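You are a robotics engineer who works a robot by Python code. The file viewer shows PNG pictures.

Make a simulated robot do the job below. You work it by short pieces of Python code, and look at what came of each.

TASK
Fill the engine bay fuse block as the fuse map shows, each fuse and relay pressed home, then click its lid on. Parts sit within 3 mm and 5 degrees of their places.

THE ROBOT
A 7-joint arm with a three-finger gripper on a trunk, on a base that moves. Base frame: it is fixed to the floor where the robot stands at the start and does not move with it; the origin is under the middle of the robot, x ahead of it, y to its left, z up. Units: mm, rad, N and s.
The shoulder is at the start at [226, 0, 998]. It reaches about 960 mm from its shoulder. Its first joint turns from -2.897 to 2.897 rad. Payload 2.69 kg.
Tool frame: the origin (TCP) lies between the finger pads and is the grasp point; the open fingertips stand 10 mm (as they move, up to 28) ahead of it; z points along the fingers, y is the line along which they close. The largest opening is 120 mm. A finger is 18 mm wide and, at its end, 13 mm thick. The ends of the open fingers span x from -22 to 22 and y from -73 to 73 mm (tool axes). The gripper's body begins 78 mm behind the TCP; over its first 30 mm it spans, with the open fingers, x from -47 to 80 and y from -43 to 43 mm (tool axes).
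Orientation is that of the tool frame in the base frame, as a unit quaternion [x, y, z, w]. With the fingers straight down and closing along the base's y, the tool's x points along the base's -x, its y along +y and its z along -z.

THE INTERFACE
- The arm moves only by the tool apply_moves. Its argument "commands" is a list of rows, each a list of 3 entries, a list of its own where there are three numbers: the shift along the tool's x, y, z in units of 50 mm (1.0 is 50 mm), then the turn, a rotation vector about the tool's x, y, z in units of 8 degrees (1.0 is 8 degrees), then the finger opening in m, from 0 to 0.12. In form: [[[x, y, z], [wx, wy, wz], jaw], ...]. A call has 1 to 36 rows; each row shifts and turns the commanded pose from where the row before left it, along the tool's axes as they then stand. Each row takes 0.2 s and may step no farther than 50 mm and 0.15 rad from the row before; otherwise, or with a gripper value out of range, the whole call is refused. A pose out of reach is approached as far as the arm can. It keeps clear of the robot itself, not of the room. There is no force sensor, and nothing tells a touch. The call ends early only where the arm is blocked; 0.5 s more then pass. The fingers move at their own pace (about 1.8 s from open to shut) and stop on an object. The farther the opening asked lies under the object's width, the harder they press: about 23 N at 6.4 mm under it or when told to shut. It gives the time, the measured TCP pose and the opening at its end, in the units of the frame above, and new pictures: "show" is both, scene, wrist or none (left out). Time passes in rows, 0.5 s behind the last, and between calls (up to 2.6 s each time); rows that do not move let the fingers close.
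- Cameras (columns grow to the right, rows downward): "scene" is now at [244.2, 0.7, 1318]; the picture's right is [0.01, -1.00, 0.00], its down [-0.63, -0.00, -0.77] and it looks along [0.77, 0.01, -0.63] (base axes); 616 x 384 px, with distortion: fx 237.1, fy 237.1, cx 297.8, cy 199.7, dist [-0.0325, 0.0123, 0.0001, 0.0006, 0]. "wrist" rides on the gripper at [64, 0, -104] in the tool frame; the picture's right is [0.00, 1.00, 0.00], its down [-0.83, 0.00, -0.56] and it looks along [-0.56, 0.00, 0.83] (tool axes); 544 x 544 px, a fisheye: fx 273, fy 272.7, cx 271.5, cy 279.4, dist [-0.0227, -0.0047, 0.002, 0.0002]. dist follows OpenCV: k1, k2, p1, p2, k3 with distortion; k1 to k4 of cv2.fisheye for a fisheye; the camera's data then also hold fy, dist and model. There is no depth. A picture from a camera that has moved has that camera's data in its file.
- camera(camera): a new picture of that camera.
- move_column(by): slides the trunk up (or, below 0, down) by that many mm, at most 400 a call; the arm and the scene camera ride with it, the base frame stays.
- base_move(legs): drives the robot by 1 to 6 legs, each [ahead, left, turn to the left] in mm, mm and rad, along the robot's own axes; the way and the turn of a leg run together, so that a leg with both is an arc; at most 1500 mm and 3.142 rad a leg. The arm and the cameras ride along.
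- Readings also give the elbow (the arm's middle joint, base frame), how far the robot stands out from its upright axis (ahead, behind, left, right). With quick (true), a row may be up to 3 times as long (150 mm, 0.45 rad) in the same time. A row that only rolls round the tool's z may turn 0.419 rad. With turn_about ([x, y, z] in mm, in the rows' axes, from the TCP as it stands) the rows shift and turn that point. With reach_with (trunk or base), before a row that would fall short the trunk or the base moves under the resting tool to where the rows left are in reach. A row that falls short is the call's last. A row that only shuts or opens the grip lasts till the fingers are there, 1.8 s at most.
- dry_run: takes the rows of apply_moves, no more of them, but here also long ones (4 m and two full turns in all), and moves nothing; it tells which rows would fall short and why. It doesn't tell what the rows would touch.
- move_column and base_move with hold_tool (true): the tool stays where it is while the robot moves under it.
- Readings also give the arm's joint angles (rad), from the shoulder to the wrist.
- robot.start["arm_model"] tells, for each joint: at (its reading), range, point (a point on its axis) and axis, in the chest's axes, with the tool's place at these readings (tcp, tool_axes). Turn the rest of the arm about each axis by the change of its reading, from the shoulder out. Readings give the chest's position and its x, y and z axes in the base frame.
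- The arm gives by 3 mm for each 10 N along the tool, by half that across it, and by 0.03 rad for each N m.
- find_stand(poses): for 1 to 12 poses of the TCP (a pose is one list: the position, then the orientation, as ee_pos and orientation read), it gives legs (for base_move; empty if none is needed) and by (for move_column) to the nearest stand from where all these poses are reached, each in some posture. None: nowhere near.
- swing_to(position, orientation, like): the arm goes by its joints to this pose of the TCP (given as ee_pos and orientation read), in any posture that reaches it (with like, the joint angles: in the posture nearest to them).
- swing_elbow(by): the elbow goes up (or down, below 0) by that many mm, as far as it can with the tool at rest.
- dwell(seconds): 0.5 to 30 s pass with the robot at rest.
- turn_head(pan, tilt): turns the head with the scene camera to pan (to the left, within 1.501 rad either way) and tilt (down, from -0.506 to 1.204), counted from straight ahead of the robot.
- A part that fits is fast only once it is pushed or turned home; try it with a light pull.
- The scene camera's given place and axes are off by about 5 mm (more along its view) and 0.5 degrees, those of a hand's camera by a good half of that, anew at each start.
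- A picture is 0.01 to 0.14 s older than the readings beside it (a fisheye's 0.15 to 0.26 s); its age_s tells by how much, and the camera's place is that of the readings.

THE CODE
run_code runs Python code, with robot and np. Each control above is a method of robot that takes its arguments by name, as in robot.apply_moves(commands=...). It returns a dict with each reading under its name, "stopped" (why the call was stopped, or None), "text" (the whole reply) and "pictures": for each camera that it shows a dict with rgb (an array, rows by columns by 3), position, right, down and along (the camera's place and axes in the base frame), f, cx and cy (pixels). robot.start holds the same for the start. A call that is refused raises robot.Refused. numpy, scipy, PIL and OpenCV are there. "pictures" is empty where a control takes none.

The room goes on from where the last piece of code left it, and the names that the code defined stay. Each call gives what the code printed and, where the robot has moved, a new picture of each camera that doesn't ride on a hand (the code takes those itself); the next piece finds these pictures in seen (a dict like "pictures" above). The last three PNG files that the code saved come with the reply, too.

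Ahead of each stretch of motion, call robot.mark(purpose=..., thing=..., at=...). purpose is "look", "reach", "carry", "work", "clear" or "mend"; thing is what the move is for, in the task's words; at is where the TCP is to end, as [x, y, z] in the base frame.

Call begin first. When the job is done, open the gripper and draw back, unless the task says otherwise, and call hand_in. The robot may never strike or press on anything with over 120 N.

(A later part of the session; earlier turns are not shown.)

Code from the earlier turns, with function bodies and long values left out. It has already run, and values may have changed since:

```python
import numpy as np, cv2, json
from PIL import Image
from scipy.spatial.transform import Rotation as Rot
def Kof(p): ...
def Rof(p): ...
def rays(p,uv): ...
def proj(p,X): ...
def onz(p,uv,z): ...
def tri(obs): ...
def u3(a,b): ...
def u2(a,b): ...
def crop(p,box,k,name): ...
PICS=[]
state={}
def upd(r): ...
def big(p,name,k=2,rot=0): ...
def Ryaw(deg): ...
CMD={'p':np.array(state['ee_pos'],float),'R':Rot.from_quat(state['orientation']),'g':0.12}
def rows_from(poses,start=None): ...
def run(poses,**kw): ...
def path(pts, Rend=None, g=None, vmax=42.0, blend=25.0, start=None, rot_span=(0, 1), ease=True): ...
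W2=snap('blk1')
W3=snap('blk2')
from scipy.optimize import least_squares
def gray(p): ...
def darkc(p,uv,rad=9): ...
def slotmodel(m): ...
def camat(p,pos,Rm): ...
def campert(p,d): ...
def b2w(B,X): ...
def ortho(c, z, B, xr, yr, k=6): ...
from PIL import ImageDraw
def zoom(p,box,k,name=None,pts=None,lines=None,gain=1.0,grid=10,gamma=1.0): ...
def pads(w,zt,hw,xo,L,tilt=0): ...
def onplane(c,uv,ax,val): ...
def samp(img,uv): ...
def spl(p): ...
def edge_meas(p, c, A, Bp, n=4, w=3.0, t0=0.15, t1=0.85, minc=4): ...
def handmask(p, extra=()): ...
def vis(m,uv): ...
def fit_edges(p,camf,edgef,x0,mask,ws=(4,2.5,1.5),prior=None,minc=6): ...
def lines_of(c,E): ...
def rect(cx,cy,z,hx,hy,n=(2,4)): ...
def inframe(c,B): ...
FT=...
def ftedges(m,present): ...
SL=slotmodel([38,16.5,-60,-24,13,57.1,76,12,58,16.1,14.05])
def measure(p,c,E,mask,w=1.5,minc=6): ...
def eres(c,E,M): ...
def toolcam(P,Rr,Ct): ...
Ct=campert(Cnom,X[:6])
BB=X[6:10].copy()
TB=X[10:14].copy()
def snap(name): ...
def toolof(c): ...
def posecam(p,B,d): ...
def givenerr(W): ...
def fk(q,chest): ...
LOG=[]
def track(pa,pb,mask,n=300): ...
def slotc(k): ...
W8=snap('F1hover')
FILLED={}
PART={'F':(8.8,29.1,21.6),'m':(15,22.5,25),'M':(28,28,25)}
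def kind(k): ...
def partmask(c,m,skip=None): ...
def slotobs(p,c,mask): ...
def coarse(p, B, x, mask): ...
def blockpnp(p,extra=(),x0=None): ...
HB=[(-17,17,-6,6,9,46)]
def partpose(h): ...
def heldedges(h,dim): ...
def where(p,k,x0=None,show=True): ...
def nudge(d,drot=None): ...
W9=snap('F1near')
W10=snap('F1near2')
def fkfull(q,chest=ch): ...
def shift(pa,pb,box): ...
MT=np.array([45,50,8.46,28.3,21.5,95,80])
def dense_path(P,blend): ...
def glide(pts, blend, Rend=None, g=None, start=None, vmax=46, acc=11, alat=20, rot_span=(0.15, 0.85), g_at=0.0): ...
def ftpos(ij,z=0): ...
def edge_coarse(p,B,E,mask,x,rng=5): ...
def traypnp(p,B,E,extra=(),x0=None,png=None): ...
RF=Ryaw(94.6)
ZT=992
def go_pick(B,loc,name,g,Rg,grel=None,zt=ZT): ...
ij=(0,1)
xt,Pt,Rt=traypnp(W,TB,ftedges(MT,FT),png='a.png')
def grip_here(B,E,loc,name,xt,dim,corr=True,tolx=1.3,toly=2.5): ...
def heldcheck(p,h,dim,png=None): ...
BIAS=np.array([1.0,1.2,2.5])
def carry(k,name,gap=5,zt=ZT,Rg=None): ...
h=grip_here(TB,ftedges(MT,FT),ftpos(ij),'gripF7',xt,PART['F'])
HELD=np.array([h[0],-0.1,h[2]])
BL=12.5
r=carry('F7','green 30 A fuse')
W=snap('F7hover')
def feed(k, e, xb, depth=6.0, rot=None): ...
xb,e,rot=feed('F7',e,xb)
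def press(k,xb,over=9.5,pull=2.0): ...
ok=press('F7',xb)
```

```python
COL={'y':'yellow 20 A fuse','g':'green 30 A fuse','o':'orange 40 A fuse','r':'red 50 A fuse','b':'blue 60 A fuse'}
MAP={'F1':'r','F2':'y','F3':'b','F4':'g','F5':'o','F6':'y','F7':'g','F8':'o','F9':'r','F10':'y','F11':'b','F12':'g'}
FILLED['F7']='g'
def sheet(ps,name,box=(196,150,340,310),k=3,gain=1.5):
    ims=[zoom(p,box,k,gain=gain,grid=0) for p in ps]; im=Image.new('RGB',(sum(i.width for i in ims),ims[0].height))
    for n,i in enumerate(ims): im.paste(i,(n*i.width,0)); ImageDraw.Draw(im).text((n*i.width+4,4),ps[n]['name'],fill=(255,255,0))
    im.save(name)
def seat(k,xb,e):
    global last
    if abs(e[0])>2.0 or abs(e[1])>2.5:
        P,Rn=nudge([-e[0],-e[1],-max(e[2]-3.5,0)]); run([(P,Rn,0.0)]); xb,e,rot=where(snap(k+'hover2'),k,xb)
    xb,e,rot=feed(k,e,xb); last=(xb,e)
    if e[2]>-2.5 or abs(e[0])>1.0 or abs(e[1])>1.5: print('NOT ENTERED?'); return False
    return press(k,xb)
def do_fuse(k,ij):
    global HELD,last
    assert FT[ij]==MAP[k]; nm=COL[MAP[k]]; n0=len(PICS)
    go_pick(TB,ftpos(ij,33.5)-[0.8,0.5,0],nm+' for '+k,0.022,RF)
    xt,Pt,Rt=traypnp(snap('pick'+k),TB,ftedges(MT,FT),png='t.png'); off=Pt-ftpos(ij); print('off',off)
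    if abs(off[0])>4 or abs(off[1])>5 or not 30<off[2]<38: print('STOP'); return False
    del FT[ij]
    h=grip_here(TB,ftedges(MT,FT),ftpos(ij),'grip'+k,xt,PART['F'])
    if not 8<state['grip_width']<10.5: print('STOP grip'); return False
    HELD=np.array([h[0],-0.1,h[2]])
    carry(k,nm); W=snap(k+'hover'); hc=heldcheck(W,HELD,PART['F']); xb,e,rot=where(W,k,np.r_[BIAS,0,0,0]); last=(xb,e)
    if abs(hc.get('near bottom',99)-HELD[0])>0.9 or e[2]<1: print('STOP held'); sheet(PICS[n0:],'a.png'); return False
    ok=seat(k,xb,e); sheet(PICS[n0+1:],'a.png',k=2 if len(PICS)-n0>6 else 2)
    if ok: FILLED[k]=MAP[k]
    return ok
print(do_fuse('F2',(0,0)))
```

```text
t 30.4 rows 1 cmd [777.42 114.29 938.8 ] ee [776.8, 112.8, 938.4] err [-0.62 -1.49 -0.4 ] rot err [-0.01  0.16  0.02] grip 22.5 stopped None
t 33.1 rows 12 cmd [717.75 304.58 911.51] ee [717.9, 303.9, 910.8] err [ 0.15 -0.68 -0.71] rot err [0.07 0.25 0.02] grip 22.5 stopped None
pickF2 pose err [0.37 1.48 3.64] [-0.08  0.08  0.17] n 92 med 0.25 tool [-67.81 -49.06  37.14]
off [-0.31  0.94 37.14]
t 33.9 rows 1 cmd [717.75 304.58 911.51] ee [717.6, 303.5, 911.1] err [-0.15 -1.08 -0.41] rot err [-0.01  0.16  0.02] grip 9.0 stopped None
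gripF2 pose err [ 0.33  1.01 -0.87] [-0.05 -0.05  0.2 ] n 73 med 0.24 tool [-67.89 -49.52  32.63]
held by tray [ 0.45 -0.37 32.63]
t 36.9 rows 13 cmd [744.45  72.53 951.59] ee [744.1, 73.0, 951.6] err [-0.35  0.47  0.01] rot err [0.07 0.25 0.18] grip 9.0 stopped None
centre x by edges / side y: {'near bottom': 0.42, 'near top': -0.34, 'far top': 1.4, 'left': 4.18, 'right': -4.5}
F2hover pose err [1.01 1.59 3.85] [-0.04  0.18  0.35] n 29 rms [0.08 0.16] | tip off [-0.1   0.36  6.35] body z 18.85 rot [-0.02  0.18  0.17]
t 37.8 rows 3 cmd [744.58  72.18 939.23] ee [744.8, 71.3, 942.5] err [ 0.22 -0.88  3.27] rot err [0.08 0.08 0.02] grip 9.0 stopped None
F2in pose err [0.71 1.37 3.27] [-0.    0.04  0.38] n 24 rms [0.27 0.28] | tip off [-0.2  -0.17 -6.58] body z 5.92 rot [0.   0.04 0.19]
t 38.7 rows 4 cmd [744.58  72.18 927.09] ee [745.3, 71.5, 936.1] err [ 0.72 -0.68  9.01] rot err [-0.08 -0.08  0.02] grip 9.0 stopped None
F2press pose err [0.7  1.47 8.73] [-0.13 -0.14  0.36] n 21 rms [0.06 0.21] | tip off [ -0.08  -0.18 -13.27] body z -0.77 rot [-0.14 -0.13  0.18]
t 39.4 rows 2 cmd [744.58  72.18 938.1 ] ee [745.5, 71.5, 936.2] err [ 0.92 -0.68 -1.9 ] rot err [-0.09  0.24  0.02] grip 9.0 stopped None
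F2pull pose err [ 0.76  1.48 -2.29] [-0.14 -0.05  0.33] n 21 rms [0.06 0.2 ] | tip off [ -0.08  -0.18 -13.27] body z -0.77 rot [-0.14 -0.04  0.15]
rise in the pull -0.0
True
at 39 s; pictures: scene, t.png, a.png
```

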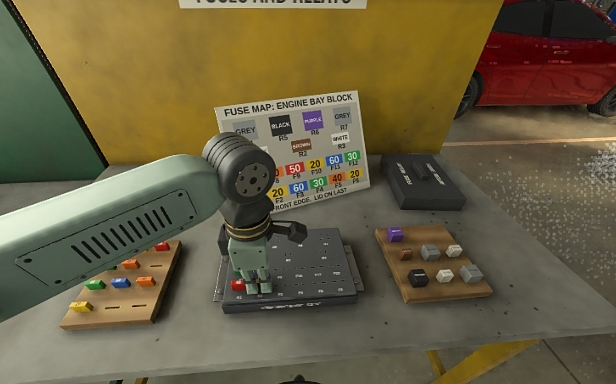

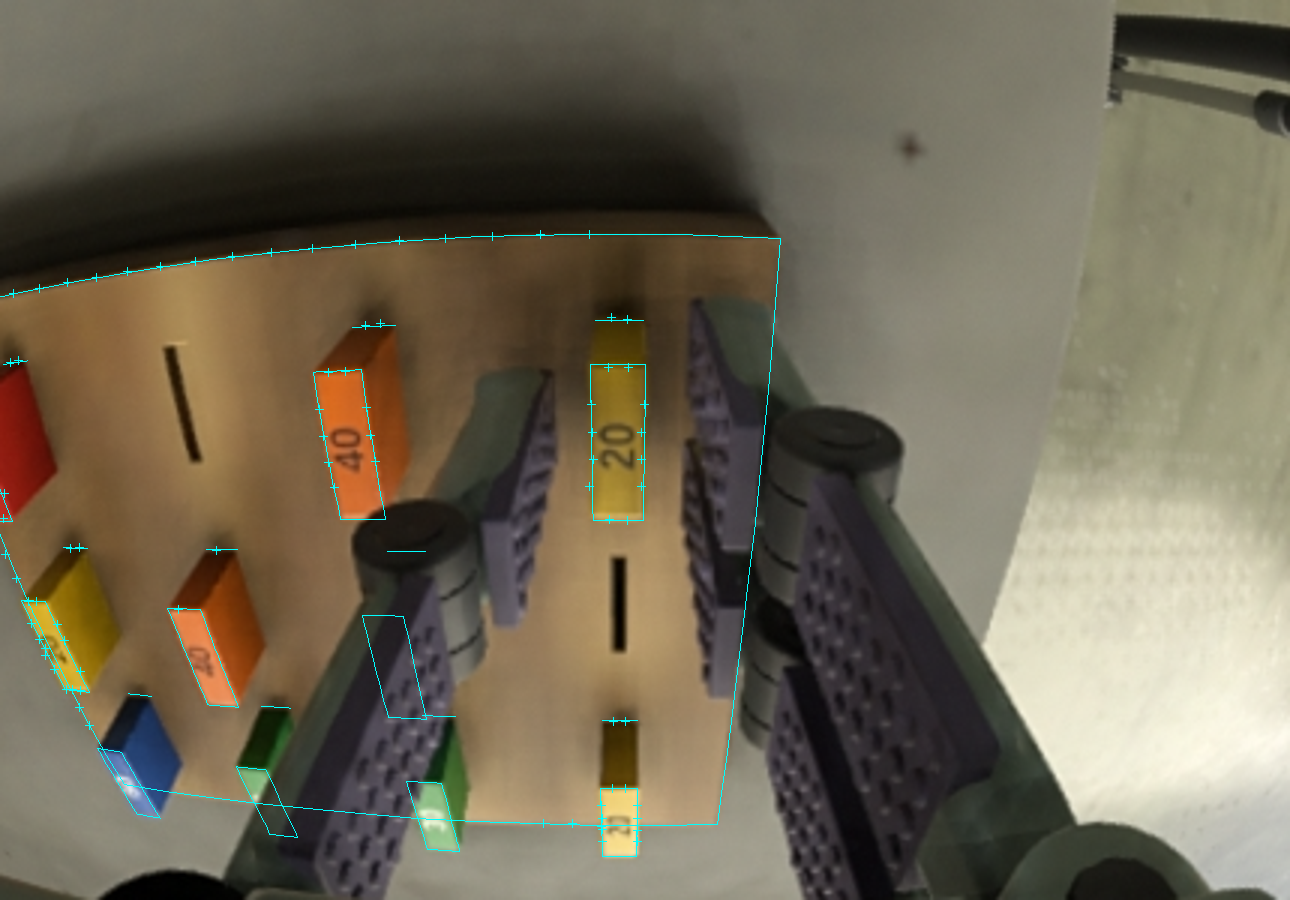

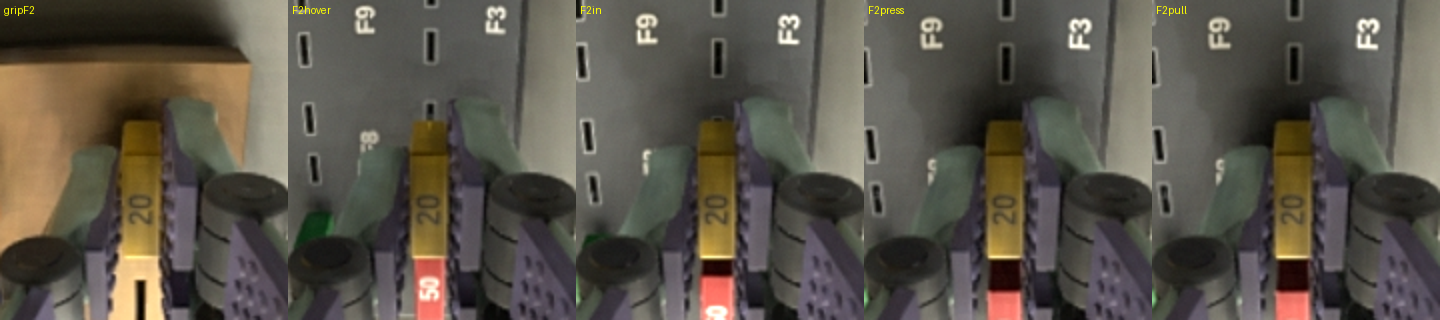

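```python
BIAS=np.array([0.7,1.2,-0.3]); TBIAS=np.array([0.7,1.1,-1.0])
def still(ps,n=1): return ps+[ps[-1]]*n
def go_grip(B,loc,bias,name,g,Rg,grel,zt=ZT):
    tgt=b2w(B,loc)-bias; P0=CMD['p'].copy()
    robot.mark(purpose='clear',thing='let go of the seated part',at=[float(v) for v in P0])
    run([(P0,CMD['R'],grel)])
    robot.mark(purpose='reach',thing=name,at=[float(v) for v in tgt])
    ps=glide([[P0[0],P0[1],zt-15],[tgt[0],tgt[1],zt-25],tgt],[(20,35),(40,22)],Rg,g,g_at=0.2)
    return run(still(ps)+[(tgt,Rg,0.0)])
def carry(k,name,gap=5,zt=ZT,Rg=None):
    Rg=Rg or RF
    tgt=b2w(BB,slotc(k)+[0,0,gap+BL])-Rg.apply(HELD)-BIAS; P0=CMD['p'].copy()
    robot.mark(purpose='carry',thing=name+' to '+k,at=[float(v) for v in tgt-[0,0,gap+BL]])
    return run(still(glide([[P0[0],P0[1],zt],[tgt[0],tgt[1],zt+3],tgt],[(42,40),(35,20)],Rg)))
def push_home(k,xb,e,over=9.0,pull=2.0,rot=None):
    P1,Rn=nudge([-e[0],-e[1],-max(e[2]-2.5,0)],rot); zs=CMD['p'][2]-e[2]-BL; P=P1.copy(); P[2]=zs-over
    robot.mark(purpose='work',thing='press the part home in '+k,at=[float(P[0]),float(P[1]),float(zs)])
    n=int(np.ceil((P1[2]-4-P[2])/6))
    r=run([(P1,Rn,0.0)]+[(np.r_[P[:2],z],Rn,0.0) for z in np.linspace(P1[2]-4,P[2],n+1)]+[(P,Rn,0.0)])
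    W=snap(k+'press'); x=xb.copy(); x[2]+=over; x1,e1,_=where(W,k,x); z1=e1[2]+BL; zr=r['ee_pos'][2]
    if z1>0.8: print('NOT SEATED'); return False
    P=P.copy(); P[2]=zr+pull
    robot.mark(purpose='work',thing='light pull on '+k,at=[float(v) for v in P])
    r=run(path([P],CMD['R'],vmax=6,ease=False))
    W=snap(k+'pull'); x[2]=-pull; x2,e2,_=where(W,k,x); print('rise in the pull: picture',round(e2[2]-e1[2],2),'reading',round(r['ee_pos'][2]-zr,2))
    return abs(e2[2]-e1[2])<0.6 and r['ee_pos'][2]-zr<0.9
def do_fuse(k,ij):
    global HELD,last
    assert FT[ij]==MAP[k]; nm=COL[MAP[k]]; n0=len(PICS)
    go_grip(TB,ftpos(ij,33),TBIAS,nm+' for '+k,0.022,RF,0.022); del FT[ij]
    W=snap('grip'+k); x,Pt,Rt=traypnp(W,TB,ftedges(MT,FT),[(-17,17,-6,6,8,37)],np.r_[TBIAS,0,0,0],png='t.png')
    h=Rt.inv().apply(ftpos(ij)-Pt); print('held by tray',h)
    if not 8<state['grip_width']<10.5 or abs(h[0])>3 or not 30<h[2]<36: print('STOP grip'); return False
    HELD=np.array([h[0],-0.1,h[2]])
    carry(k,nm); W=snap(k+'hover'); hc=heldcheck(W,HELD,PART['F']); xb,e,rot=where(W,k,np.r_[BIAS,0,0,0]); last=(xb,e)
    if abs(hc.get('near bottom',99)-HELD[0])>0.9 or e[2]<1 or max(abs(e[0]),abs(e[1]))>1.5: print('STOP held'); sheet(PICS[n0:],'a.png'); return False
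    ok=push_home(k,xb,e); sheet(PICS[n0:],'a.png',k=2)
    if ok: FILLED[k]=MAP[k]
    return ok
print(do_fuse('F8',(1,0)))
```

```text
t 40.2 rows 1 cmd [744.58  72.18 938.1 ] ee [745.0, 71.3, 938.0] err [ 0.42 -0.88 -0.1 ] rot err [-0.09  0.24  0.02] grip 22.2 stopped None
t 43.6 rows 14 cmd [762.65 307.7  912.01] ee [764.3, 306.7, 912.4] err [ 1.65 -1.    0.39] rot err [-0.17  0.16  0.02] grip 9.3 stopped None
gripF8 pose err [ 1.76  0.87 -0.53] [-0.01  0.37  0.27] n 57 med 0.26 tool [-21.46 -50.32  33.47]
held by tray [-0.31  0.82 33.48]
t 46.6 rows 14 cmd [780.68  74.77 955.24] ee [782.5, 73.9, 954.5] err [ 1.82 -0.87 -0.74] rot err [-0.17  0.16  0.02] grip 9.3 stopped None
centre x by edges / side y: {'near bottom': 0.08, 'near top': -0.73, 'far top': 0.81, 'left': 4.16, 'right': -4.48}
F8hover pose err [1.02 0.98 2.63] [-0.14  0.16  0.3 ] n 26 rms [0.06 0.2 ] | tip off [ 0.16 -0.35  7.93] body z 20.43 rot [-0.13  0.17  0.11]
t 48.1 rows 7 cmd [780.49  75.1  925.81] ee [780.1, 74.4, 936.5] err [-0.39 -0.7  10.69] rot err [ 0.01 -0.16  0.18] grip 9.3 stopped None
F8press pose err [ 0.71  1.08 10.87] [-0.03 -0.14  0.34] n 21 rms [0.08 0.29] | tip off [ -0.05   0.19 -13.26] body z -0.76 rot [-0.04 -0.14  0.16]
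t 48.9 rows 3 cmd [780.49  75.1  938.5 ] ee [780.4, 74.4, 936.5] err [-0.09 -0.7  -2.  ] rot err [-0.17  0.32  0.02] grip 9.3 stopped None
F8pull pose err [ 0.92  1.1  -2.02] [-0.08  0.14  0.3 ] n 21 rms [0.09 0.26] | tip off [ -0.07   0.17 -13.45] body z -0.95 rot [-0.06  0.14  0.12]
rise in the pull: picture -0.19 reading 0.0
True
at 49 s; pictures: scene, t.png, a.png
```

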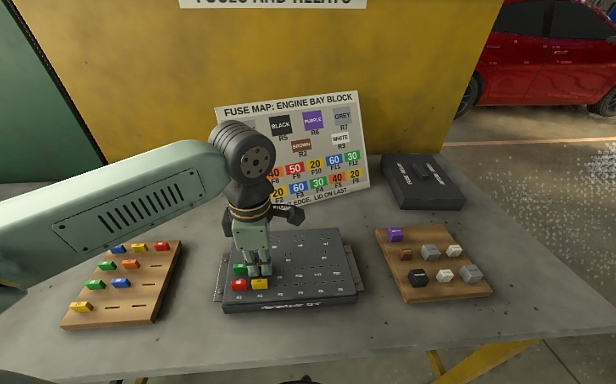

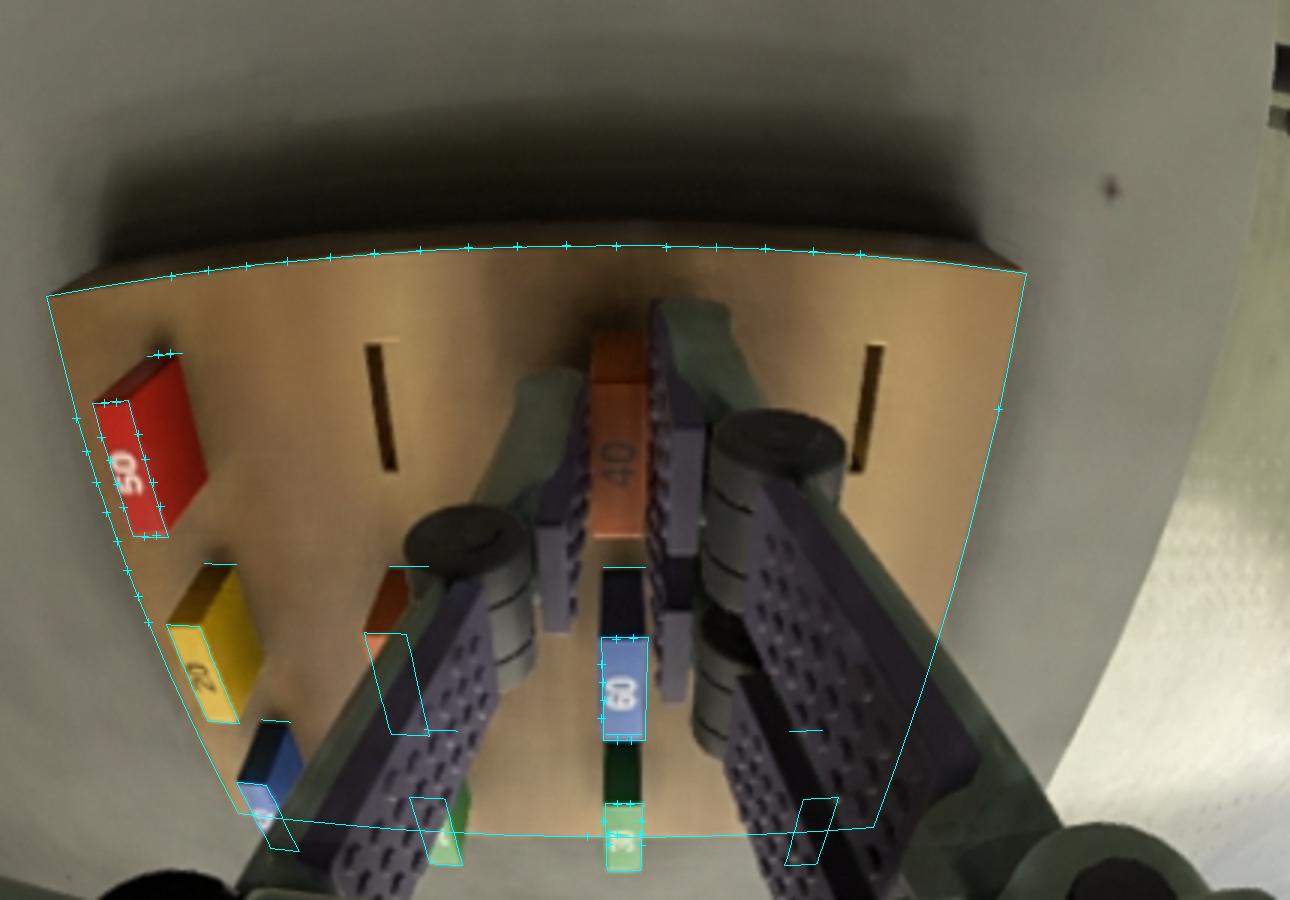

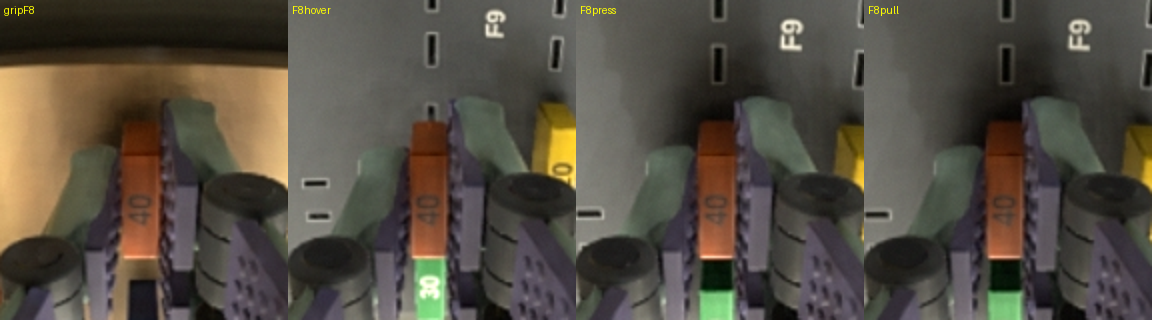

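```python
LAB={k:slotc(k)+[{'F':-18,'m':-16,'M':-22}[kind(k)],0,0] for k in SL}
def patch(p,c,q,hx=6,hy=9.5,k=4):
    xs=np.arange(-hx,hx+.01,1/k); ys=np.arange(-hy,hy+.01,1/k); Y,X=np.meshgrid(ys,xs)
    uv=proj(c,np.c_[X.ravel()+q[0],Y.ravel()+q[1],np.zeros(X.size)]).reshape(X.shape+(2,)).astype(np.float32)
    return cv2.GaussianBlur(cv2.remap(gray(p),uv[...,0],uv[...,1],cv2.INTER_CUBIC),(0,0),1.5)
def labvis(c,q,mask,hx=4.5,hy=8):
    return all(vis(mask,u) for u in proj(c,[q+[a,b,0] for a in(-hx,0,hx) for b in(-hy,-hy/2,0,hy/2,hy)]))
TPL={}
def learn(p,x,extra=()):
    c=posecam(p,BB,x); m=partmask(c,handmask(p,extra))
    for k,q in LAB.items():
        d=c['position']-q; dist=np.linalg.norm(d); sc=dist**2/d[2]
        if labvis(c,q,m,6,9.5) and (k not in TPL or sc<TPL[k][1]-15): TPL[k]=(patch(p,c,q),sc,p['name'])
def labelobs(p,c,mask):
    X3=[];UV=[]
    for k,(T,sc,_) in TPL.items():
        q=LAB[k]; d=q-c['position']
        if np.hypot(d[0],d[1])>1.15*abs(d[2]) or not labvis(c,q,mask): continue
        I=patch(p,c,q,8,11.5); R_=cv2.matchTemplate(I,T[4:-4,4:-4],cv2.TM_CCOEFF_NORMED); i,j=np.unravel_index(R_.argmax(),R_.shape)
        if R_[i,j]<0.8 or i in(0,R_.shape[0]-1) or j in(0,R_.shape[1]-1): continue
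        sub=lambda a,b,cc:0.5*(a-cc)/(a-2*b+cc)
        dx=(i+sub(*R_[i-1:i+2,j])-(R_.shape[0]-1)/2)/4; dy=(j+sub(*R_[i,j-1:j+2])-(R_.shape[1]-1)/2)/4
        X3.append(q); UV.append(proj(c,q+[dx,dy,0])[0])
    return np.array(X3).reshape(-1,3),np.array(UV).reshape(-1,2)
def blockpnp(p,extra=(),x0=None):
    hm=handmask(p,extra); x=np.zeros(6) if x0 is None else x0.copy()
    if len(FILLED)<14: x=coarse(p,BB,x,partmask(posecam(p,BB,x),hm))
    for it in range(3):
        c=posecam(p,BB,x); m=partmask(c,hm); Xs,Us=slotobs(p,c,m); Xl,Ul=labelobs(p,c,m)
        X3=np.r_[Xs.reshape(-1,3),Xl]; UV=np.r_[Us.reshape(-1,2),Ul]; w=np.r_[np.full(len(Xs),.6),np.full(len(Xl),1.2)][:,None]
        f=least_squares(lambda x:np.r_[((proj(posecam(p,BB,x),X3)-UV)*w).ravel(),(x[3:]-np.radians([-.05,0,.3]))/0.003*.15],x,loss='soft_l1',f_scale=.2,x_scale='jac'); x=f.x
    return x,proj(posecam(p,BB,x),X3)-UV,X3,UV
byname={p['name']:p for p in PICS}
keep=dict(FILLED); FILLED.clear()
for Wq,ex in((W3,()),(W8,HB),(W9,HB),(W2,())):
    x,rr,_,_=blockpnp(Wq,ex,np.array([.5,.5,1,0,0,0])); print(Wq['name'],x[:3],np.degrees(x[3:]),len(rr),rr.std(0)); learn(Wq,x,ex)
FILLED.update({'F1':'r'}); x,rr,_,_=blockpnp(byname['F7hover'],HB,np.r_[BIAS[:2],2,0,0,0]); learn(byname['F7hover'],x,HB)
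FILLED.update({'F7':'g'}); x,rr,_,_=blockpnp(byname['F2hover'],HB,np.r_[BIAS[:2],3,0,0,0]); learn(byname['F2hover'],x,HB)
FILLED.update({'F2':'y'})
for nm,z in(('F8hover',2),('F8press',10),('F8pull',-2)): x,e,rot=where(byname[nm],'F8',np.r_[BIAS[:2],z,0,0,0]); LOG.pop()
FILLED.update(keep); print({k:(round(v[1]),v[2]) for k,v in TPL.items()})
Image.fromarray(np.clip(np.hstack([np.flip(v[0],(0,1)) for v in TPL.values()]),0,255).astype(np.uint8)).save('a.png')
```

```text
blk2 [ 1.4  -0.63 -0.17] [-0.1  -0.15 -0.11] 29 [0.14 0.12]
F1hover [-0.24  1.28  3.15] [ 0.02 -0.07  0.2 ] 36 [0.05 0.09]
F1near [1.01 1.16 3.72] [-0.03 -0.07  0.21] 36 [0.06 0.1 ]
blk1 [-0.26  0.75  0.72] [-0.21  0.09 -0.05] 33 [0.11 0.46]
F8hover pose err [0.96 0.91 2.68] [-0.1   0.14  0.31] n 35 rms [0.05 0.18] | tip off [ 0.12 -0.37  7.98] body z 20.48 rot [-0.08  0.15  0.13]
F8press pose err [ 0.77  1.1  10.92] [-0.03 -0.08  0.32] n 30 rms [0.08 0.25] | tip off [ -0.05   0.21 -13.21] body z -0.71 rot [-0.04 -0.08  0.14]
F8pull pose err [ 0.92  1.1  -1.98] [-0.05  0.15  0.3 ] n 30 rms [0.09 0.22] | tip off [ -0.08   0.19 -13.42] body z -0.92 rot [-0.04  0.15  0.11]
{'F1': (221, 'blk2'), 'F7': (202, 'blk2'), 'F2': (169, 'F1hover'), 'F8': (170, 'F1hover'), 'F3': (168, 'F1hover'), 'F9': (168, 'F1hover'), 'F4': (156, 'F2hover'), 'F10': (156, 'F2hover'), 'R1': (166, 'F7hover'), 'R2': (162, 'F7hover'), 'R4': (205, 'blk2'), 'R5': (176, 'F7hover'), 'F5': (173, 'F2hover'), 'F11': (173, 'F2hover'), 'F6': (248, 'blk1'), 'F12': (234, 'blk1'), 'R3': (249, 'blk1'), 'R6': (217, 'F2hover'), 'R7': (253, 'blk1')}
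at 49 s; pictures: a.png
```

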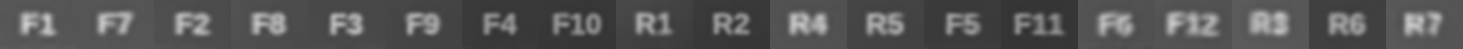

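```python
def carry(k,name,gap=5,zt=ZT,Rg=None):
    Rg=Rg or RF
    tgt=b2w(BB,slotc(k)+[0,0,gap+BL])-Rg.apply(HELD)-BIAS; P0=CMD['p'].copy()
    robot.mark(purpose='carry',thing=name+' to '+k,at=[float(v) for v in tgt-[0,0,gap+BL]])
    return run(glide([[P0[0],P0[1],zt],[tgt[0],tgt[1],zt+3],tgt],[(42,40),(35,20)],Rg))
def push_home(k,xb,e,over=9.0,pull=2.0,rot=None):
    zs=BB[2]+HELD[2]-0.3
    P1,Rn=nudge([-e[0],-e[1],0],rot); P1[2]=min(P1[2],zs+BL+2.5); P=P1.copy(); P[2]=zs-over
    robot.mark(purpose='work',thing='press the part home in '+k,at=[float(P[0]),float(P[1]),float(zs)])
    n=int(np.ceil((P1[2]-4-P[2])/6))
    r=run([(P1,Rn,0.0)]+[(np.r_[P[:2],z],Rn,0.0) for z in np.linspace(P1[2]-4,P[2],n+1)]+[(P,Rn,0.0)])
    W=snap(k+'press'); x=xb.copy(); x[2]=over; x1,e1,_=where(W,k,x); z1=e1[2]+BL; zr=r['ee_pos'][2]
    if z1>0.8: print('NOT SEATED'); return False
    P=P.copy(); P[2]=zr+pull
    robot.mark(purpose='work',thing='light pull on '+k,at=[float(v) for v in P])
    r=run(path([P],CMD['R'],vmax=6,ease=False))
    W=snap(k+'pull'); x[2]=-pull; x2,e2,_=where(W,k,x); print('rise in the pull: picture',round(e2[2]-e1[2],2),'reading',round(r['ee_pos'][2]-zr,2))
    return abs(e2[2]-e1[2])<0.6 and r['ee_pos'][2]-zr<0.9
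def do_fuse(k,ij):
    global HELD,last
    assert FT[ij]==MAP[k]; nm=COL[MAP[k]]; n0=len(PICS)
    go_grip(TB,ftpos(ij,33),TBIAS,nm+' for '+k,0.022,RF,0.022); del FT[ij]
    W=snap('grip'+k); x,Pt,Rt=traypnp(W,TB,ftedges(MT,FT)+slotedges(),[(-17,17,-6,6,8,37)],np.r_[TBIAS,0,0,0],png='t.png')
    h=Rt.inv().apply(ftpos(ij)-Pt); print('held by tray',h)
    if not 8<state['grip_width']<10.5 or abs(h[0])>3 or not 30<h[2]<36: print('STOP grip'); return False
    HELD=np.array([h[0],-0.1,h[2]])
    carry(k,nm); W=snap(k+'hover'); hc=heldcheck(W,HELD,PART['F']); xb,e,rot=where(W,k,np.r_[BIAS[:2],2.5,0,0,0]); last=(xb,e); learn(W,xb,HB)
    if abs(hc.get('near bottom',99)-HELD[0])>0.9 or e[2]<1 or max(abs(e[0]),abs(e[1]))>1.7: print('STOP held'); sheet(PICS[n0:],'a.png'); return False
    e[1]-=0.5*(hc['near bottom']-0.15-HELD[0])
    ok=push_home(k,xb,e); sheet(PICS[n0:],'a.png',k=2)
    if ok: FILLED[k]=MAP[k]
    return ok
def slotedges(): return []
print(do_fuse('F3',(1,1)))
```

```text
t 49.7 rows 1 cmd [780.49  75.1  938.5 ] ee [780.4, 74.5, 939.0] err [-0.09 -0.6   0.5 ] rot err [-0.17  0.32  0.02] grip 22.7 stopped None
t 53.3 rows 15 cmd [758.59 357.53 912.01] ee [759.4, 356.9, 911.8] err [ 0.81 -0.63 -0.21] rot err [-0.16 -0.17  0.02] grip 9.1 stopped None
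gripF3 pose err [ 0.74  1.32 -0.46] [-0.25 -0.16  0.1 ] n 80 med 0.17 tool [-22.44   0.21  33.54]
held by tray [ 0.06  0.14 33.54]
t 56.6 rows 15 cmd [747.94  34.27 955.3 ] ee [747.5, 32.7, 956.2] err [-0.44 -1.57  0.9 ] rot err [-0.08 -0.08  0.02] grip 9.1 stopped None
centre x by edges / side y: {'near bottom': 0.11, 'near top': -0.62, 'far top': 0.7, 'left': 4.17, 'right': -4.65}
F3hover pose err [0.54 0.75 6.8 ] [-0.09 -0.22  0.28] n 39 rms [0.07 0.16] | tip off [-0.03 -0.52 12.1 ] body z 24.6 rot [-0.11 -0.21  0.1 ]
t 58.1 rows 7 cmd [747.93  34.75 928.2 ] ee [746.7, 33.0, 936.1] err [-1.23 -1.75  7.9 ] rot err [-0.23 -0.25  0.02] grip 9.1 stopped None
F3press pose err [0.37 1.02 9.28] [-0.11 -0.4   0.28] n 31 rms [0.08 0.13] | tip off [ -0.     0.21 -12.51] body z -0.01 rot [-0.14 -0.39  0.1 ]
t 58.8 rows 2 cmd [747.93  34.75 938.1 ] ee [746.9, 33.0, 936.1] err [-1.03 -1.75 -2.  ] rot err [-0.25  0.07 -0.14] grip 9.1 stopped None
F3pull pose err [ 0.53  1.03 -1.37] [-0.12 -0.19  0.27] n 31 rms [0.06 0.14] | tip off [ -0.01   0.21 -13.27] body z -0.77 rot [-0.14 -0.18  0.09]
rise in the pull: picture -0.75 reading 0.0
False
at 59 s; pictures: scene, t.png, a.png
```

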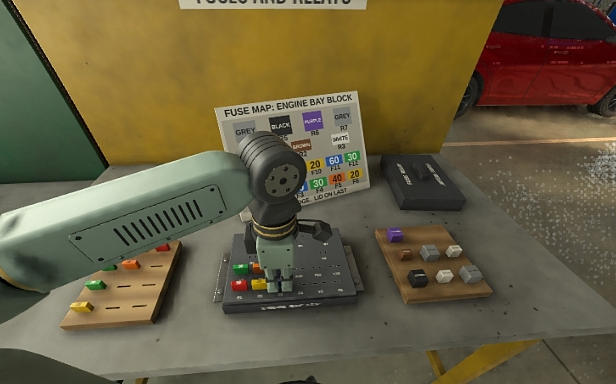

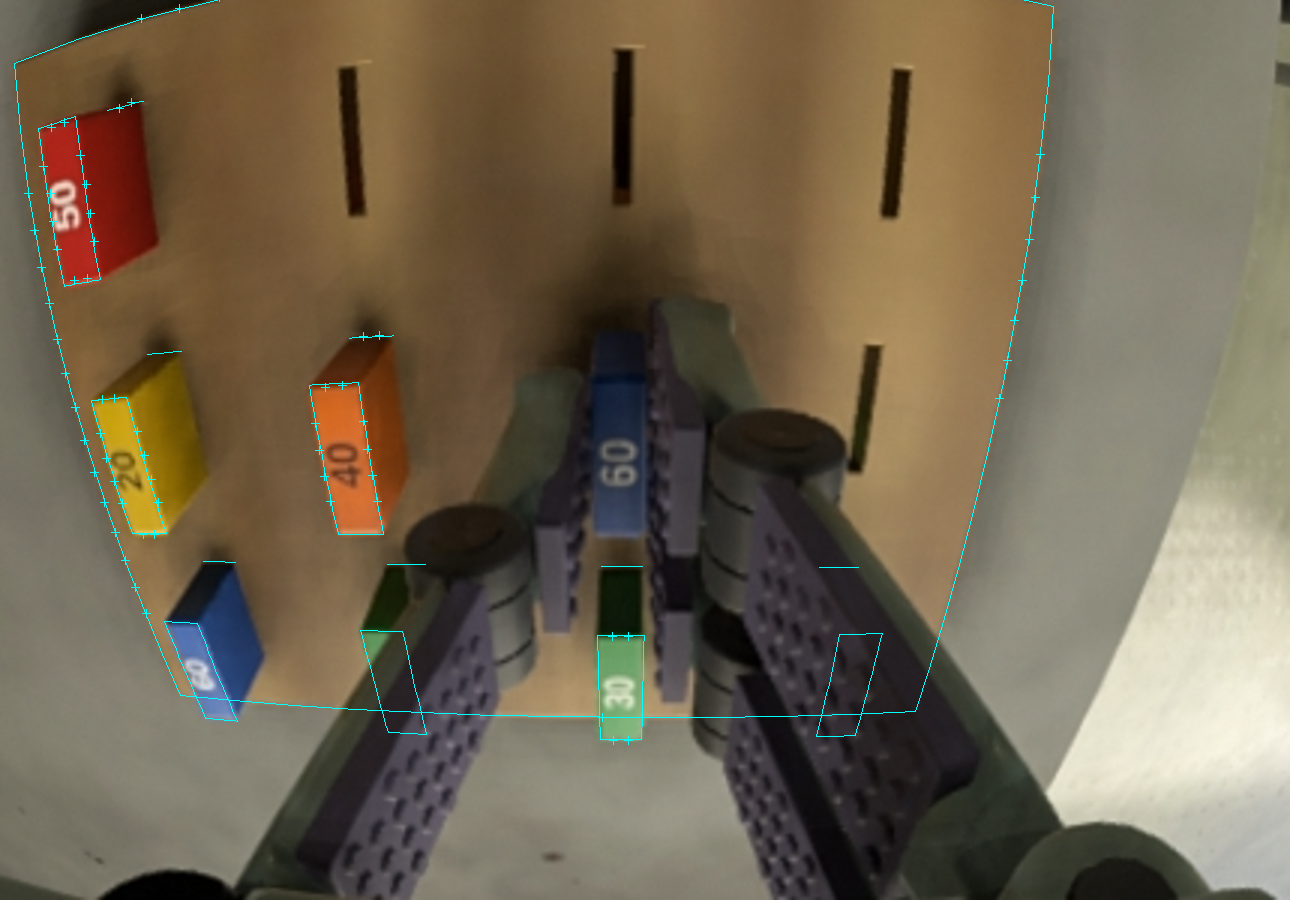

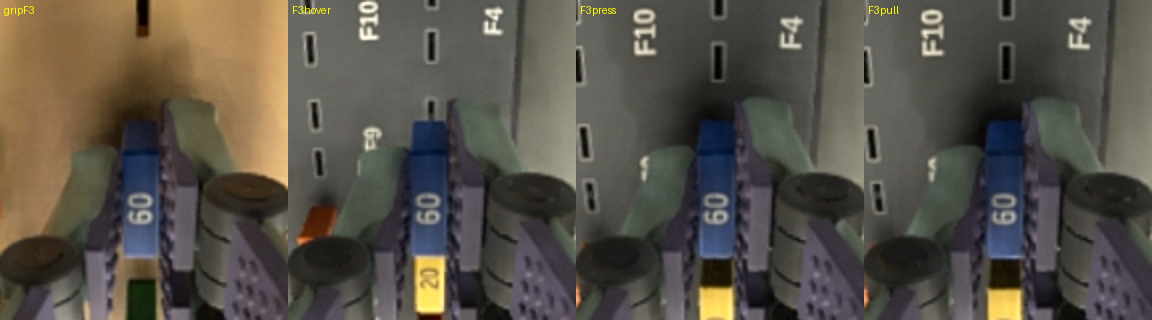

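```python
FILLED['F3']='b'
def push_home(k,xb,e,over=10.0,pull=2.0,rot=None,zok=0.0):
    zs=BB[2]+HELD[2]-0.3
    P1,Rn=nudge([-e[0],-e[1],0],rot); P1[2]=min(P1[2],zs+BL+2.5); P=P1.copy(); P[2]=zs-over
    robot.mark(purpose='work',thing='press the part home in '+k,at=[float(P[0]),float(P[1]),float(zs)])
    n=int(np.ceil((P1[2]-4-P[2])/6))
    r=run([(P1,Rn,0.0)]+[(np.r_[P[:2],z],Rn,0.0) for z in np.linspace(P1[2]-4,P[2],n+1)]+[(P,Rn,0.0)])
    W=snap(k+'press'); x=xb.copy(); x[2]=over; x1,e1,_=where(W,k,x); z1=e1[2]+BL; zr=r['ee_pos'][2]
    if z1>zok+1.5: print('NOT SEATED'); return False
    P=P.copy(); P[2]=zr+pull
    robot.mark(purpose='work',thing='light pull on '+k,at=[float(v) for v in P])
    r=run(path([P],CMD['R'],vmax=6.5,ease=False))
    W=snap(k+'pull'); x[2]=-pull; x2,e2,_=where(W,k,x); print('rise in the pull: picture',round(e2[2]-e1[2],2),'reading',round(r['ee_pos'][2]-zr,2))
    return e2[2]+BL<zok and e2[2]-e1[2]<0.5 and r['ee_pos'][2]-zr<0.9
print(do_fuse('F9',(3,0)))
```

```text
t 59.5 rows 1 cmd [747.93  34.75 938.1 ] ee [748.1, 33.6, 940.4] err [ 0.17 -1.15  2.3 ] rot err [-0.25  0.07 -0.14] grip 22.3 stopped None
t 63.3 rows 16 cmd [852.36 315.02 912.01] ee [852.7, 314.3, 912.6] err [ 0.34 -0.72  0.59] rot err [-0.25  0.07 -0.14] grip 9.1 stopped None
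gripF9 pose err [0.37 1.69 0.19] [-0.33 -0.07 -0.03] n 45 med 0.16 tool [ 67.22 -49.38  34.19]
held by tray [ 0.42 -0.26 34.19]
t 66.4 rows 14 cmd [783.79  37.63 955.95] ee [784.1, 35.5, 955.3] err [ 0.31 -2.13 -0.65] rot err [-0.25  0.07 -0.14] grip 9.1 stopped None
centre x by edges / side y: {'near bottom': 0.63, 'near top': 0.17, 'far top': 1.43, 'left': 4.15, 'right': -4.47}
F9hover pose err [0.32 0.93 7.08] [-0.02  0.06  0.24] n 39 rms [0.09 0.17] | tip off [-0.45 -0.25 12.38] body z 24.88 rot [-0.02  0.07  0.06]
t 67.9 rows 7 cmd [784.22  37.95 927.85] ee [784.1, 35.8, 938.6] err [-0.12 -2.15 10.75] rot err [-0.08  0.08  0.02] grip 9.1 stopped None
F9press pose err [0.23 1.27 9.79] [-0.09  0.12  0.3 ] n 34 rms [0.07 0.16] | tip off [ -0.11   0.32 -13.01] body z -0.51 rot [-0.08  0.12  0.12]
t 68.6 rows 2 cmd [784.22  37.95 940.6 ] ee [784.4, 35.8, 938.7] err [ 0.18 -2.15 -1.9 ] rot err [-0.1   0.56  0.02] grip 9.1 stopped None
F9pull pose err [ 0.29  1.25 -3.4 ] [-0.07  0.18  0.3 ] n 34 rms [0.09 0.19] | tip off [ -0.11   0.32 -13.45] body z -0.95 rot [-0.06  0.19  0.12]
rise in the pull: picture -0.44 reading 0.1
True
at 69 s; pictures: scene, t.png, a.png
```

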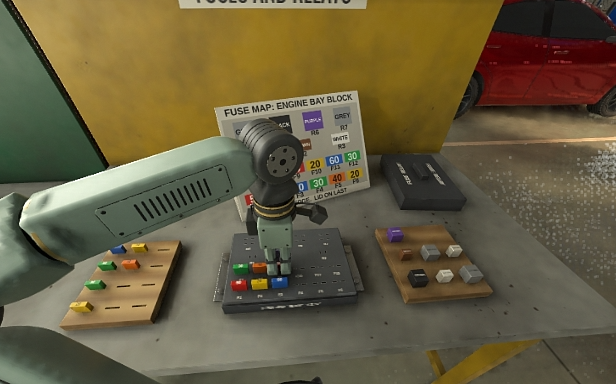

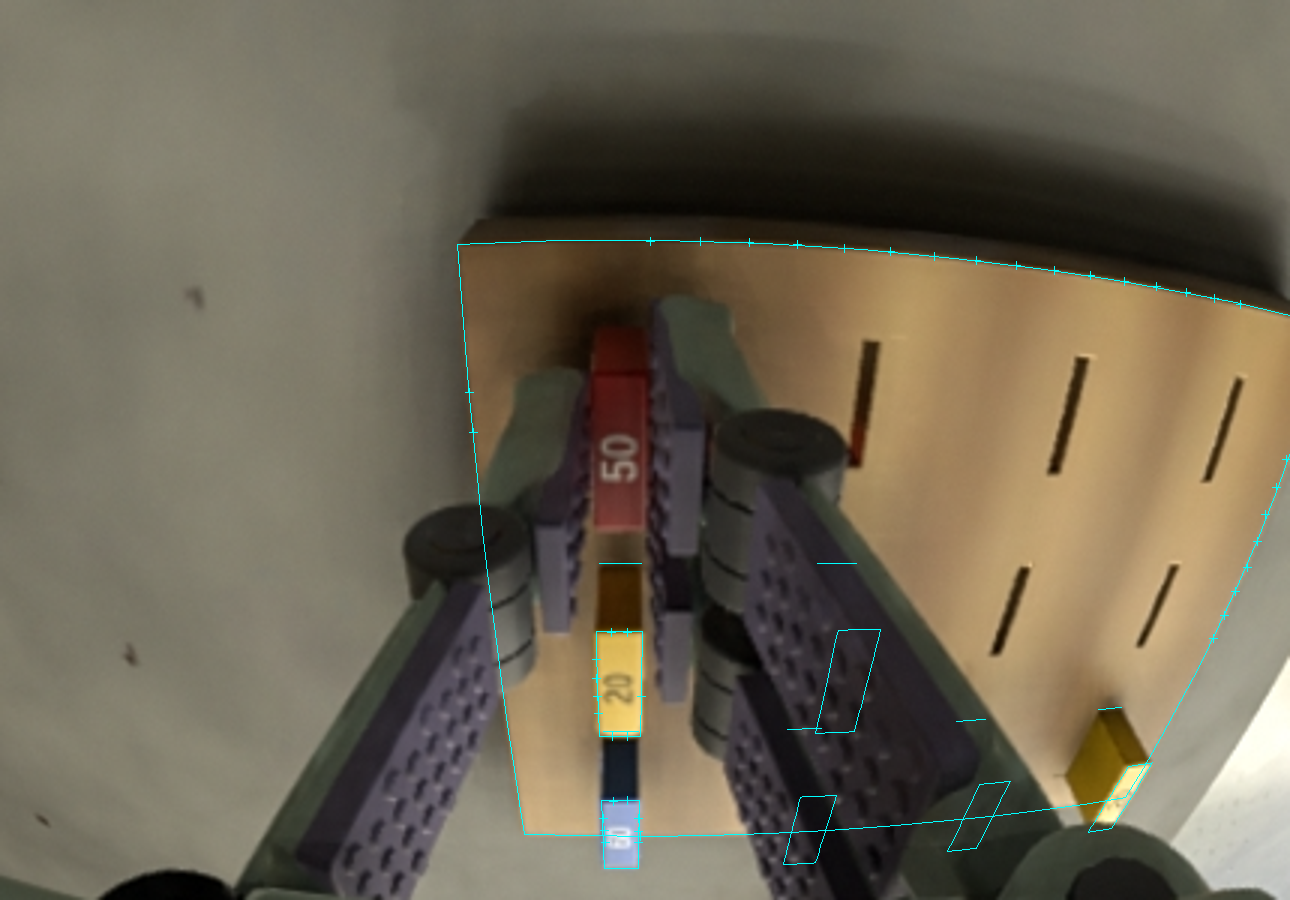

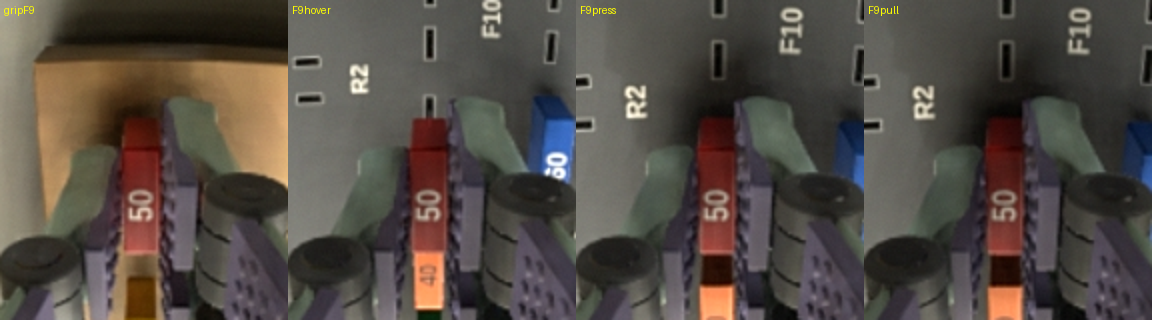

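```python
print(state['elbow'],state['joint angles'])
Wq=[p for p in PICS if p['name']=='gripF3'][0]; cq=posecam(Wq,TB,np.r_[0.74,1.32,-0.46,np.radians([-0.25,-0.16,0.1])])
def sle(x,ijs): return sum([rect(*ftpos(ij)[:2],0,x[0],x[1],(1,4)) for ij in ijs],[])
xs_,rr,_,_=fit_edges(Wq,lambda x:cq,lambda x:sle(x,[(0,0),(1,0),(2,0)]),[1.4,13],handmask(Wq),ws=(2.5,2,1.5)); print(xs_,np.median(np.abs(rr)))
def slotedges(): return sle(xs_,[(i,j) for i in range(4) for j in range(3) if (i,j) not in FT])
print(do_fuse('F4',(1,2))); print(state['elbow'],state['joint angles'])
```

```text
[573.5, 329.3, 1122.7] [-1.403, 1.887, 1.122, 2.33, 1.026, 1.66, 0.464]
[ 1.52 13.22] 0.24435224203283112
t 69.4 rows 1 cmd [784.22  37.95 940.6 ] ee [784.6, 36.4, 942.4] err [ 0.38 -1.55  1.8 ] rot err [-0.16 -0.01  0.02] grip 22.6 stopped None
t 73.5 rows 17 cmd [754.52 407.37 912.01] ee [754.9, 406.3, 911.9] err [ 0.38 -1.07 -0.11] rot err [-0.16 -0.01  0.02] grip 9.3 stopped None
gripF4 pose err [0.39 1.59 0.01] [ 0.23 -0.05  0.1 ] n 142 med 0.13 tool [-22.77  50.52  34.01]
held by tray [ 0.65 -0.23 34.01]
t 77.3 rows 17 cmd [751.07  -3.01 955.77] ee [751.3, -4.2, 955.4] err [ 0.23 -1.19 -0.37] rot err [-0.16 -0.01  0.02] grip 9.3 stopped None
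centre x by edges / side y: {'near bottom': 0.69, 'near top': -0.08, 'far top': 1.27, 'left': 4.16, 'right': -4.38}
F4hover pose err [1.17 1.55 1.85] [-0.16 -0.08  0.25] n 31 rms [0.09 0.27] | tip off [0.55 0.17 7.15] body z 19.65 rot [-0.17 -0.07  0.07]
t 78.8 rows 7 cmd [750.53  -3.28 927.67] ee [751.6, -3.4, 937.4] err [ 1.07 -0.12  9.73] rot err [-0.16 -0.17  0.02] grip 9.3 stopped None
F4press pose err [0.88 1.77 9.39] [-0.16 -0.22  0.28] n 29 rms [0.09 0.13] | tip off [ -0.15   0.18 -13.4 ] body z -0.9 rot [-0.18 -0.21  0.1 ]
t 79.5 rows 2 cmd [750.53  -3.28 939.4 ] ee [751.8, -3.4, 937.5] err [ 1.27 -0.12 -1.9 ] rot err [-0.08  0.08  0.02] grip 9.3 stopped None
F4pull pose err [ 0.93  1.76 -2.33] [-0.14 -0.16  0.27] n 29 rms [0.11 0.13] | tip off [ -0.15   0.18 -13.4 ] body z -0.9 rot [-0.16 -0.14  0.09]
rise in the pull: picture 0.0 reading 0.1
True
[582.7, 317.9, 1141.6] [-1.365, 1.934, 1.059, 2.428, 0.951, 1.6, 0.319]
at 79 s; pictures: scene, t.png, a.png
```

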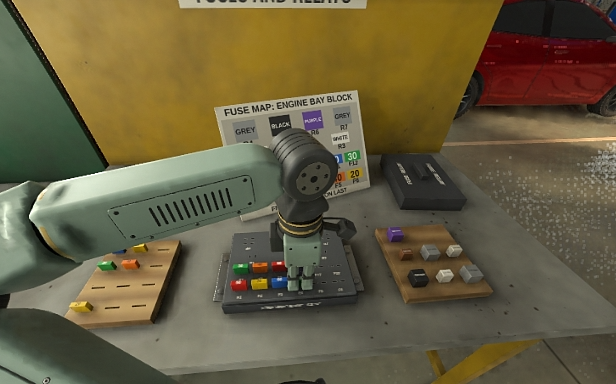

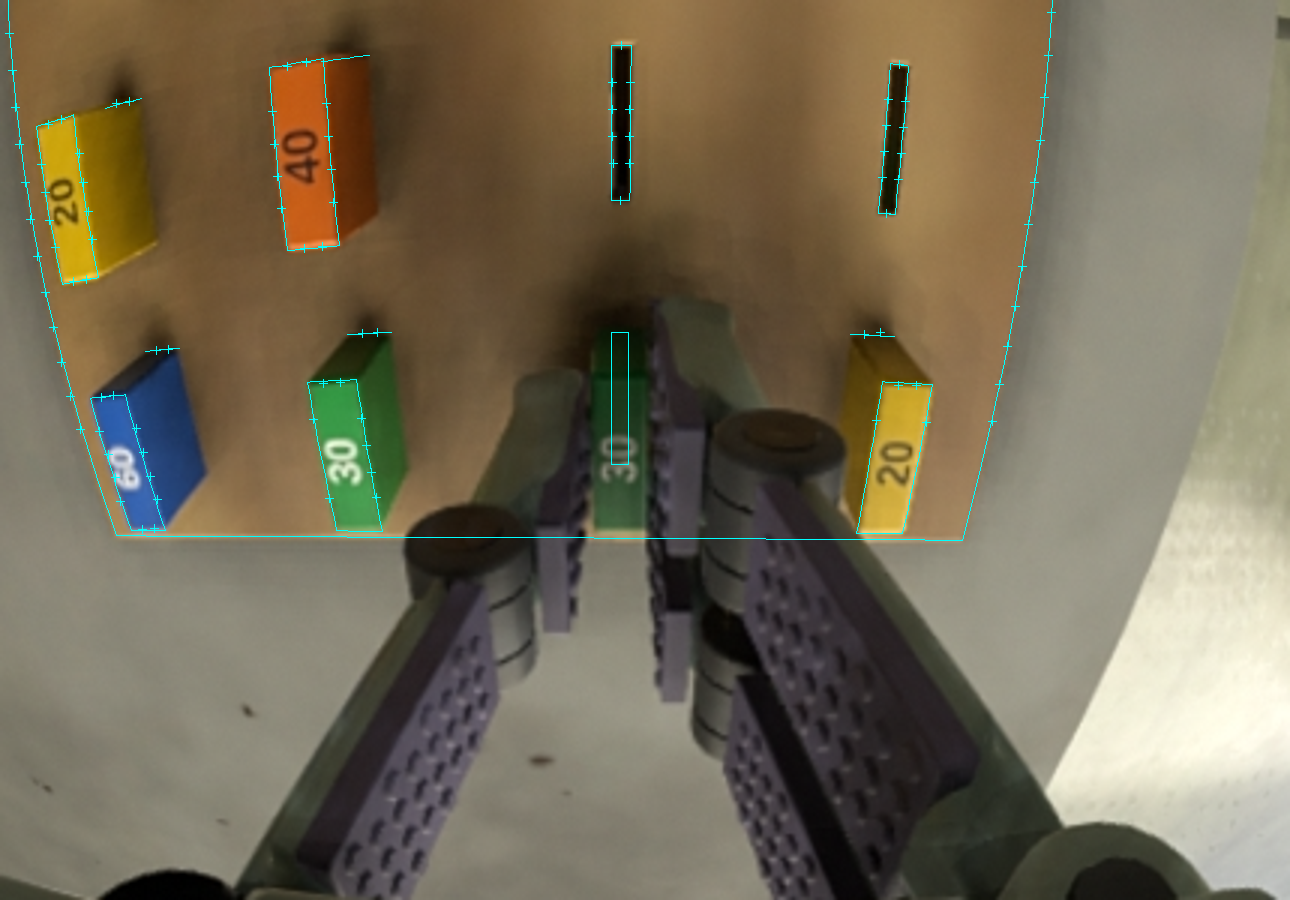

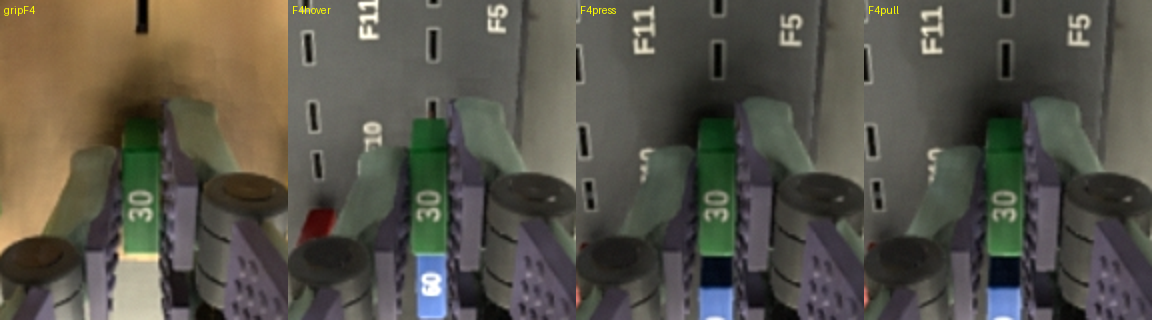

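```python
print(do_fuse('F10',(3,1))); print(state['elbow'],state['joint angles'])
```

```text
t 80.2 rows 1 cmd [750.53  -3.28 939.4 ] ee [750.4, -4.1, 940.1] err [-0.13 -0.82  0.7 ] rot err [-0.08  0.08  0.02] grip 22.6 stopped None
t 84.5 rows 17 cmd [848.29 364.85 912.01] ee [849.1, 364.8, 914.1] err [ 0.81 -0.05  2.09] rot err [-0.08  0.08  0.02] grip 8.9 stopped None
gripF10 pose err [1.57 2.12 0.19] [0.05 0.09 0.16] n 118 med 0.16 tool [68.45  0.95 34.19]
held by tray [ 0.98  0.9  34.19]
t 88.1 rows 16 cmd [786.91   0.33 955.95] ee [787.1, 0.1, 956.8] err [ 0.19 -0.23  0.85] rot err [-0.01  0.16  0.18] grip 8.9 stopped None
centre x by edges / side y: {'near bottom': 1.02, 'near top': 0.26, 'far top': 2.01, 'left': 4.19, 'right': -4.44}
F10hover pose err [0.93 1.52 3.63] [-0.02  0.04  0.3 ] n 26 rms [0.06 0.07] | tip off [0.23 0.29 8.93] body z 21.43 rot [-0.02  0.04  0.12]
t 89.6 rows 7 cmd [786.72  -0.04 927.85] ee [786.8, -0.2, 938.0] err [ 0.08 -0.16 10.15] rot err [ 0.01 -0.16  0.02] grip 8.9 stopped None
F10press pose err [0.7  1.86 9.81] [-0.14 -0.13  0.31] n 26 rms [0.07 0.12] | tip off [ -0.06   0.19 -12.98] body z -0.48 rot [-0.15 -0.12  0.13]
t 90.3 rows 2 cmd [786.72  -0.04 940.  ] ee [787.1, -0.3, 938.1] err [ 0.38 -0.26 -1.9 ] rot err [-0.09  0.24 -0.14] grip 8.9 stopped None
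F10pull pose err [ 0.77  1.82 -2.37] [-0.09 -0.03  0.3 ] n 26 rms [0.06 0.12] | tip off [ -0.08   0.19 -13.01] body z -0.51 rot [-0.09 -0.02  0.12]
rise in the pull: picture -0.03 reading 0.1
True
[607.0, 313.4, 1139.0] [-1.302, 1.929, 1.134, 2.332, 1.011, 1.616, 0.365]
at 90 s; pictures: scene, t.png, a.png
```

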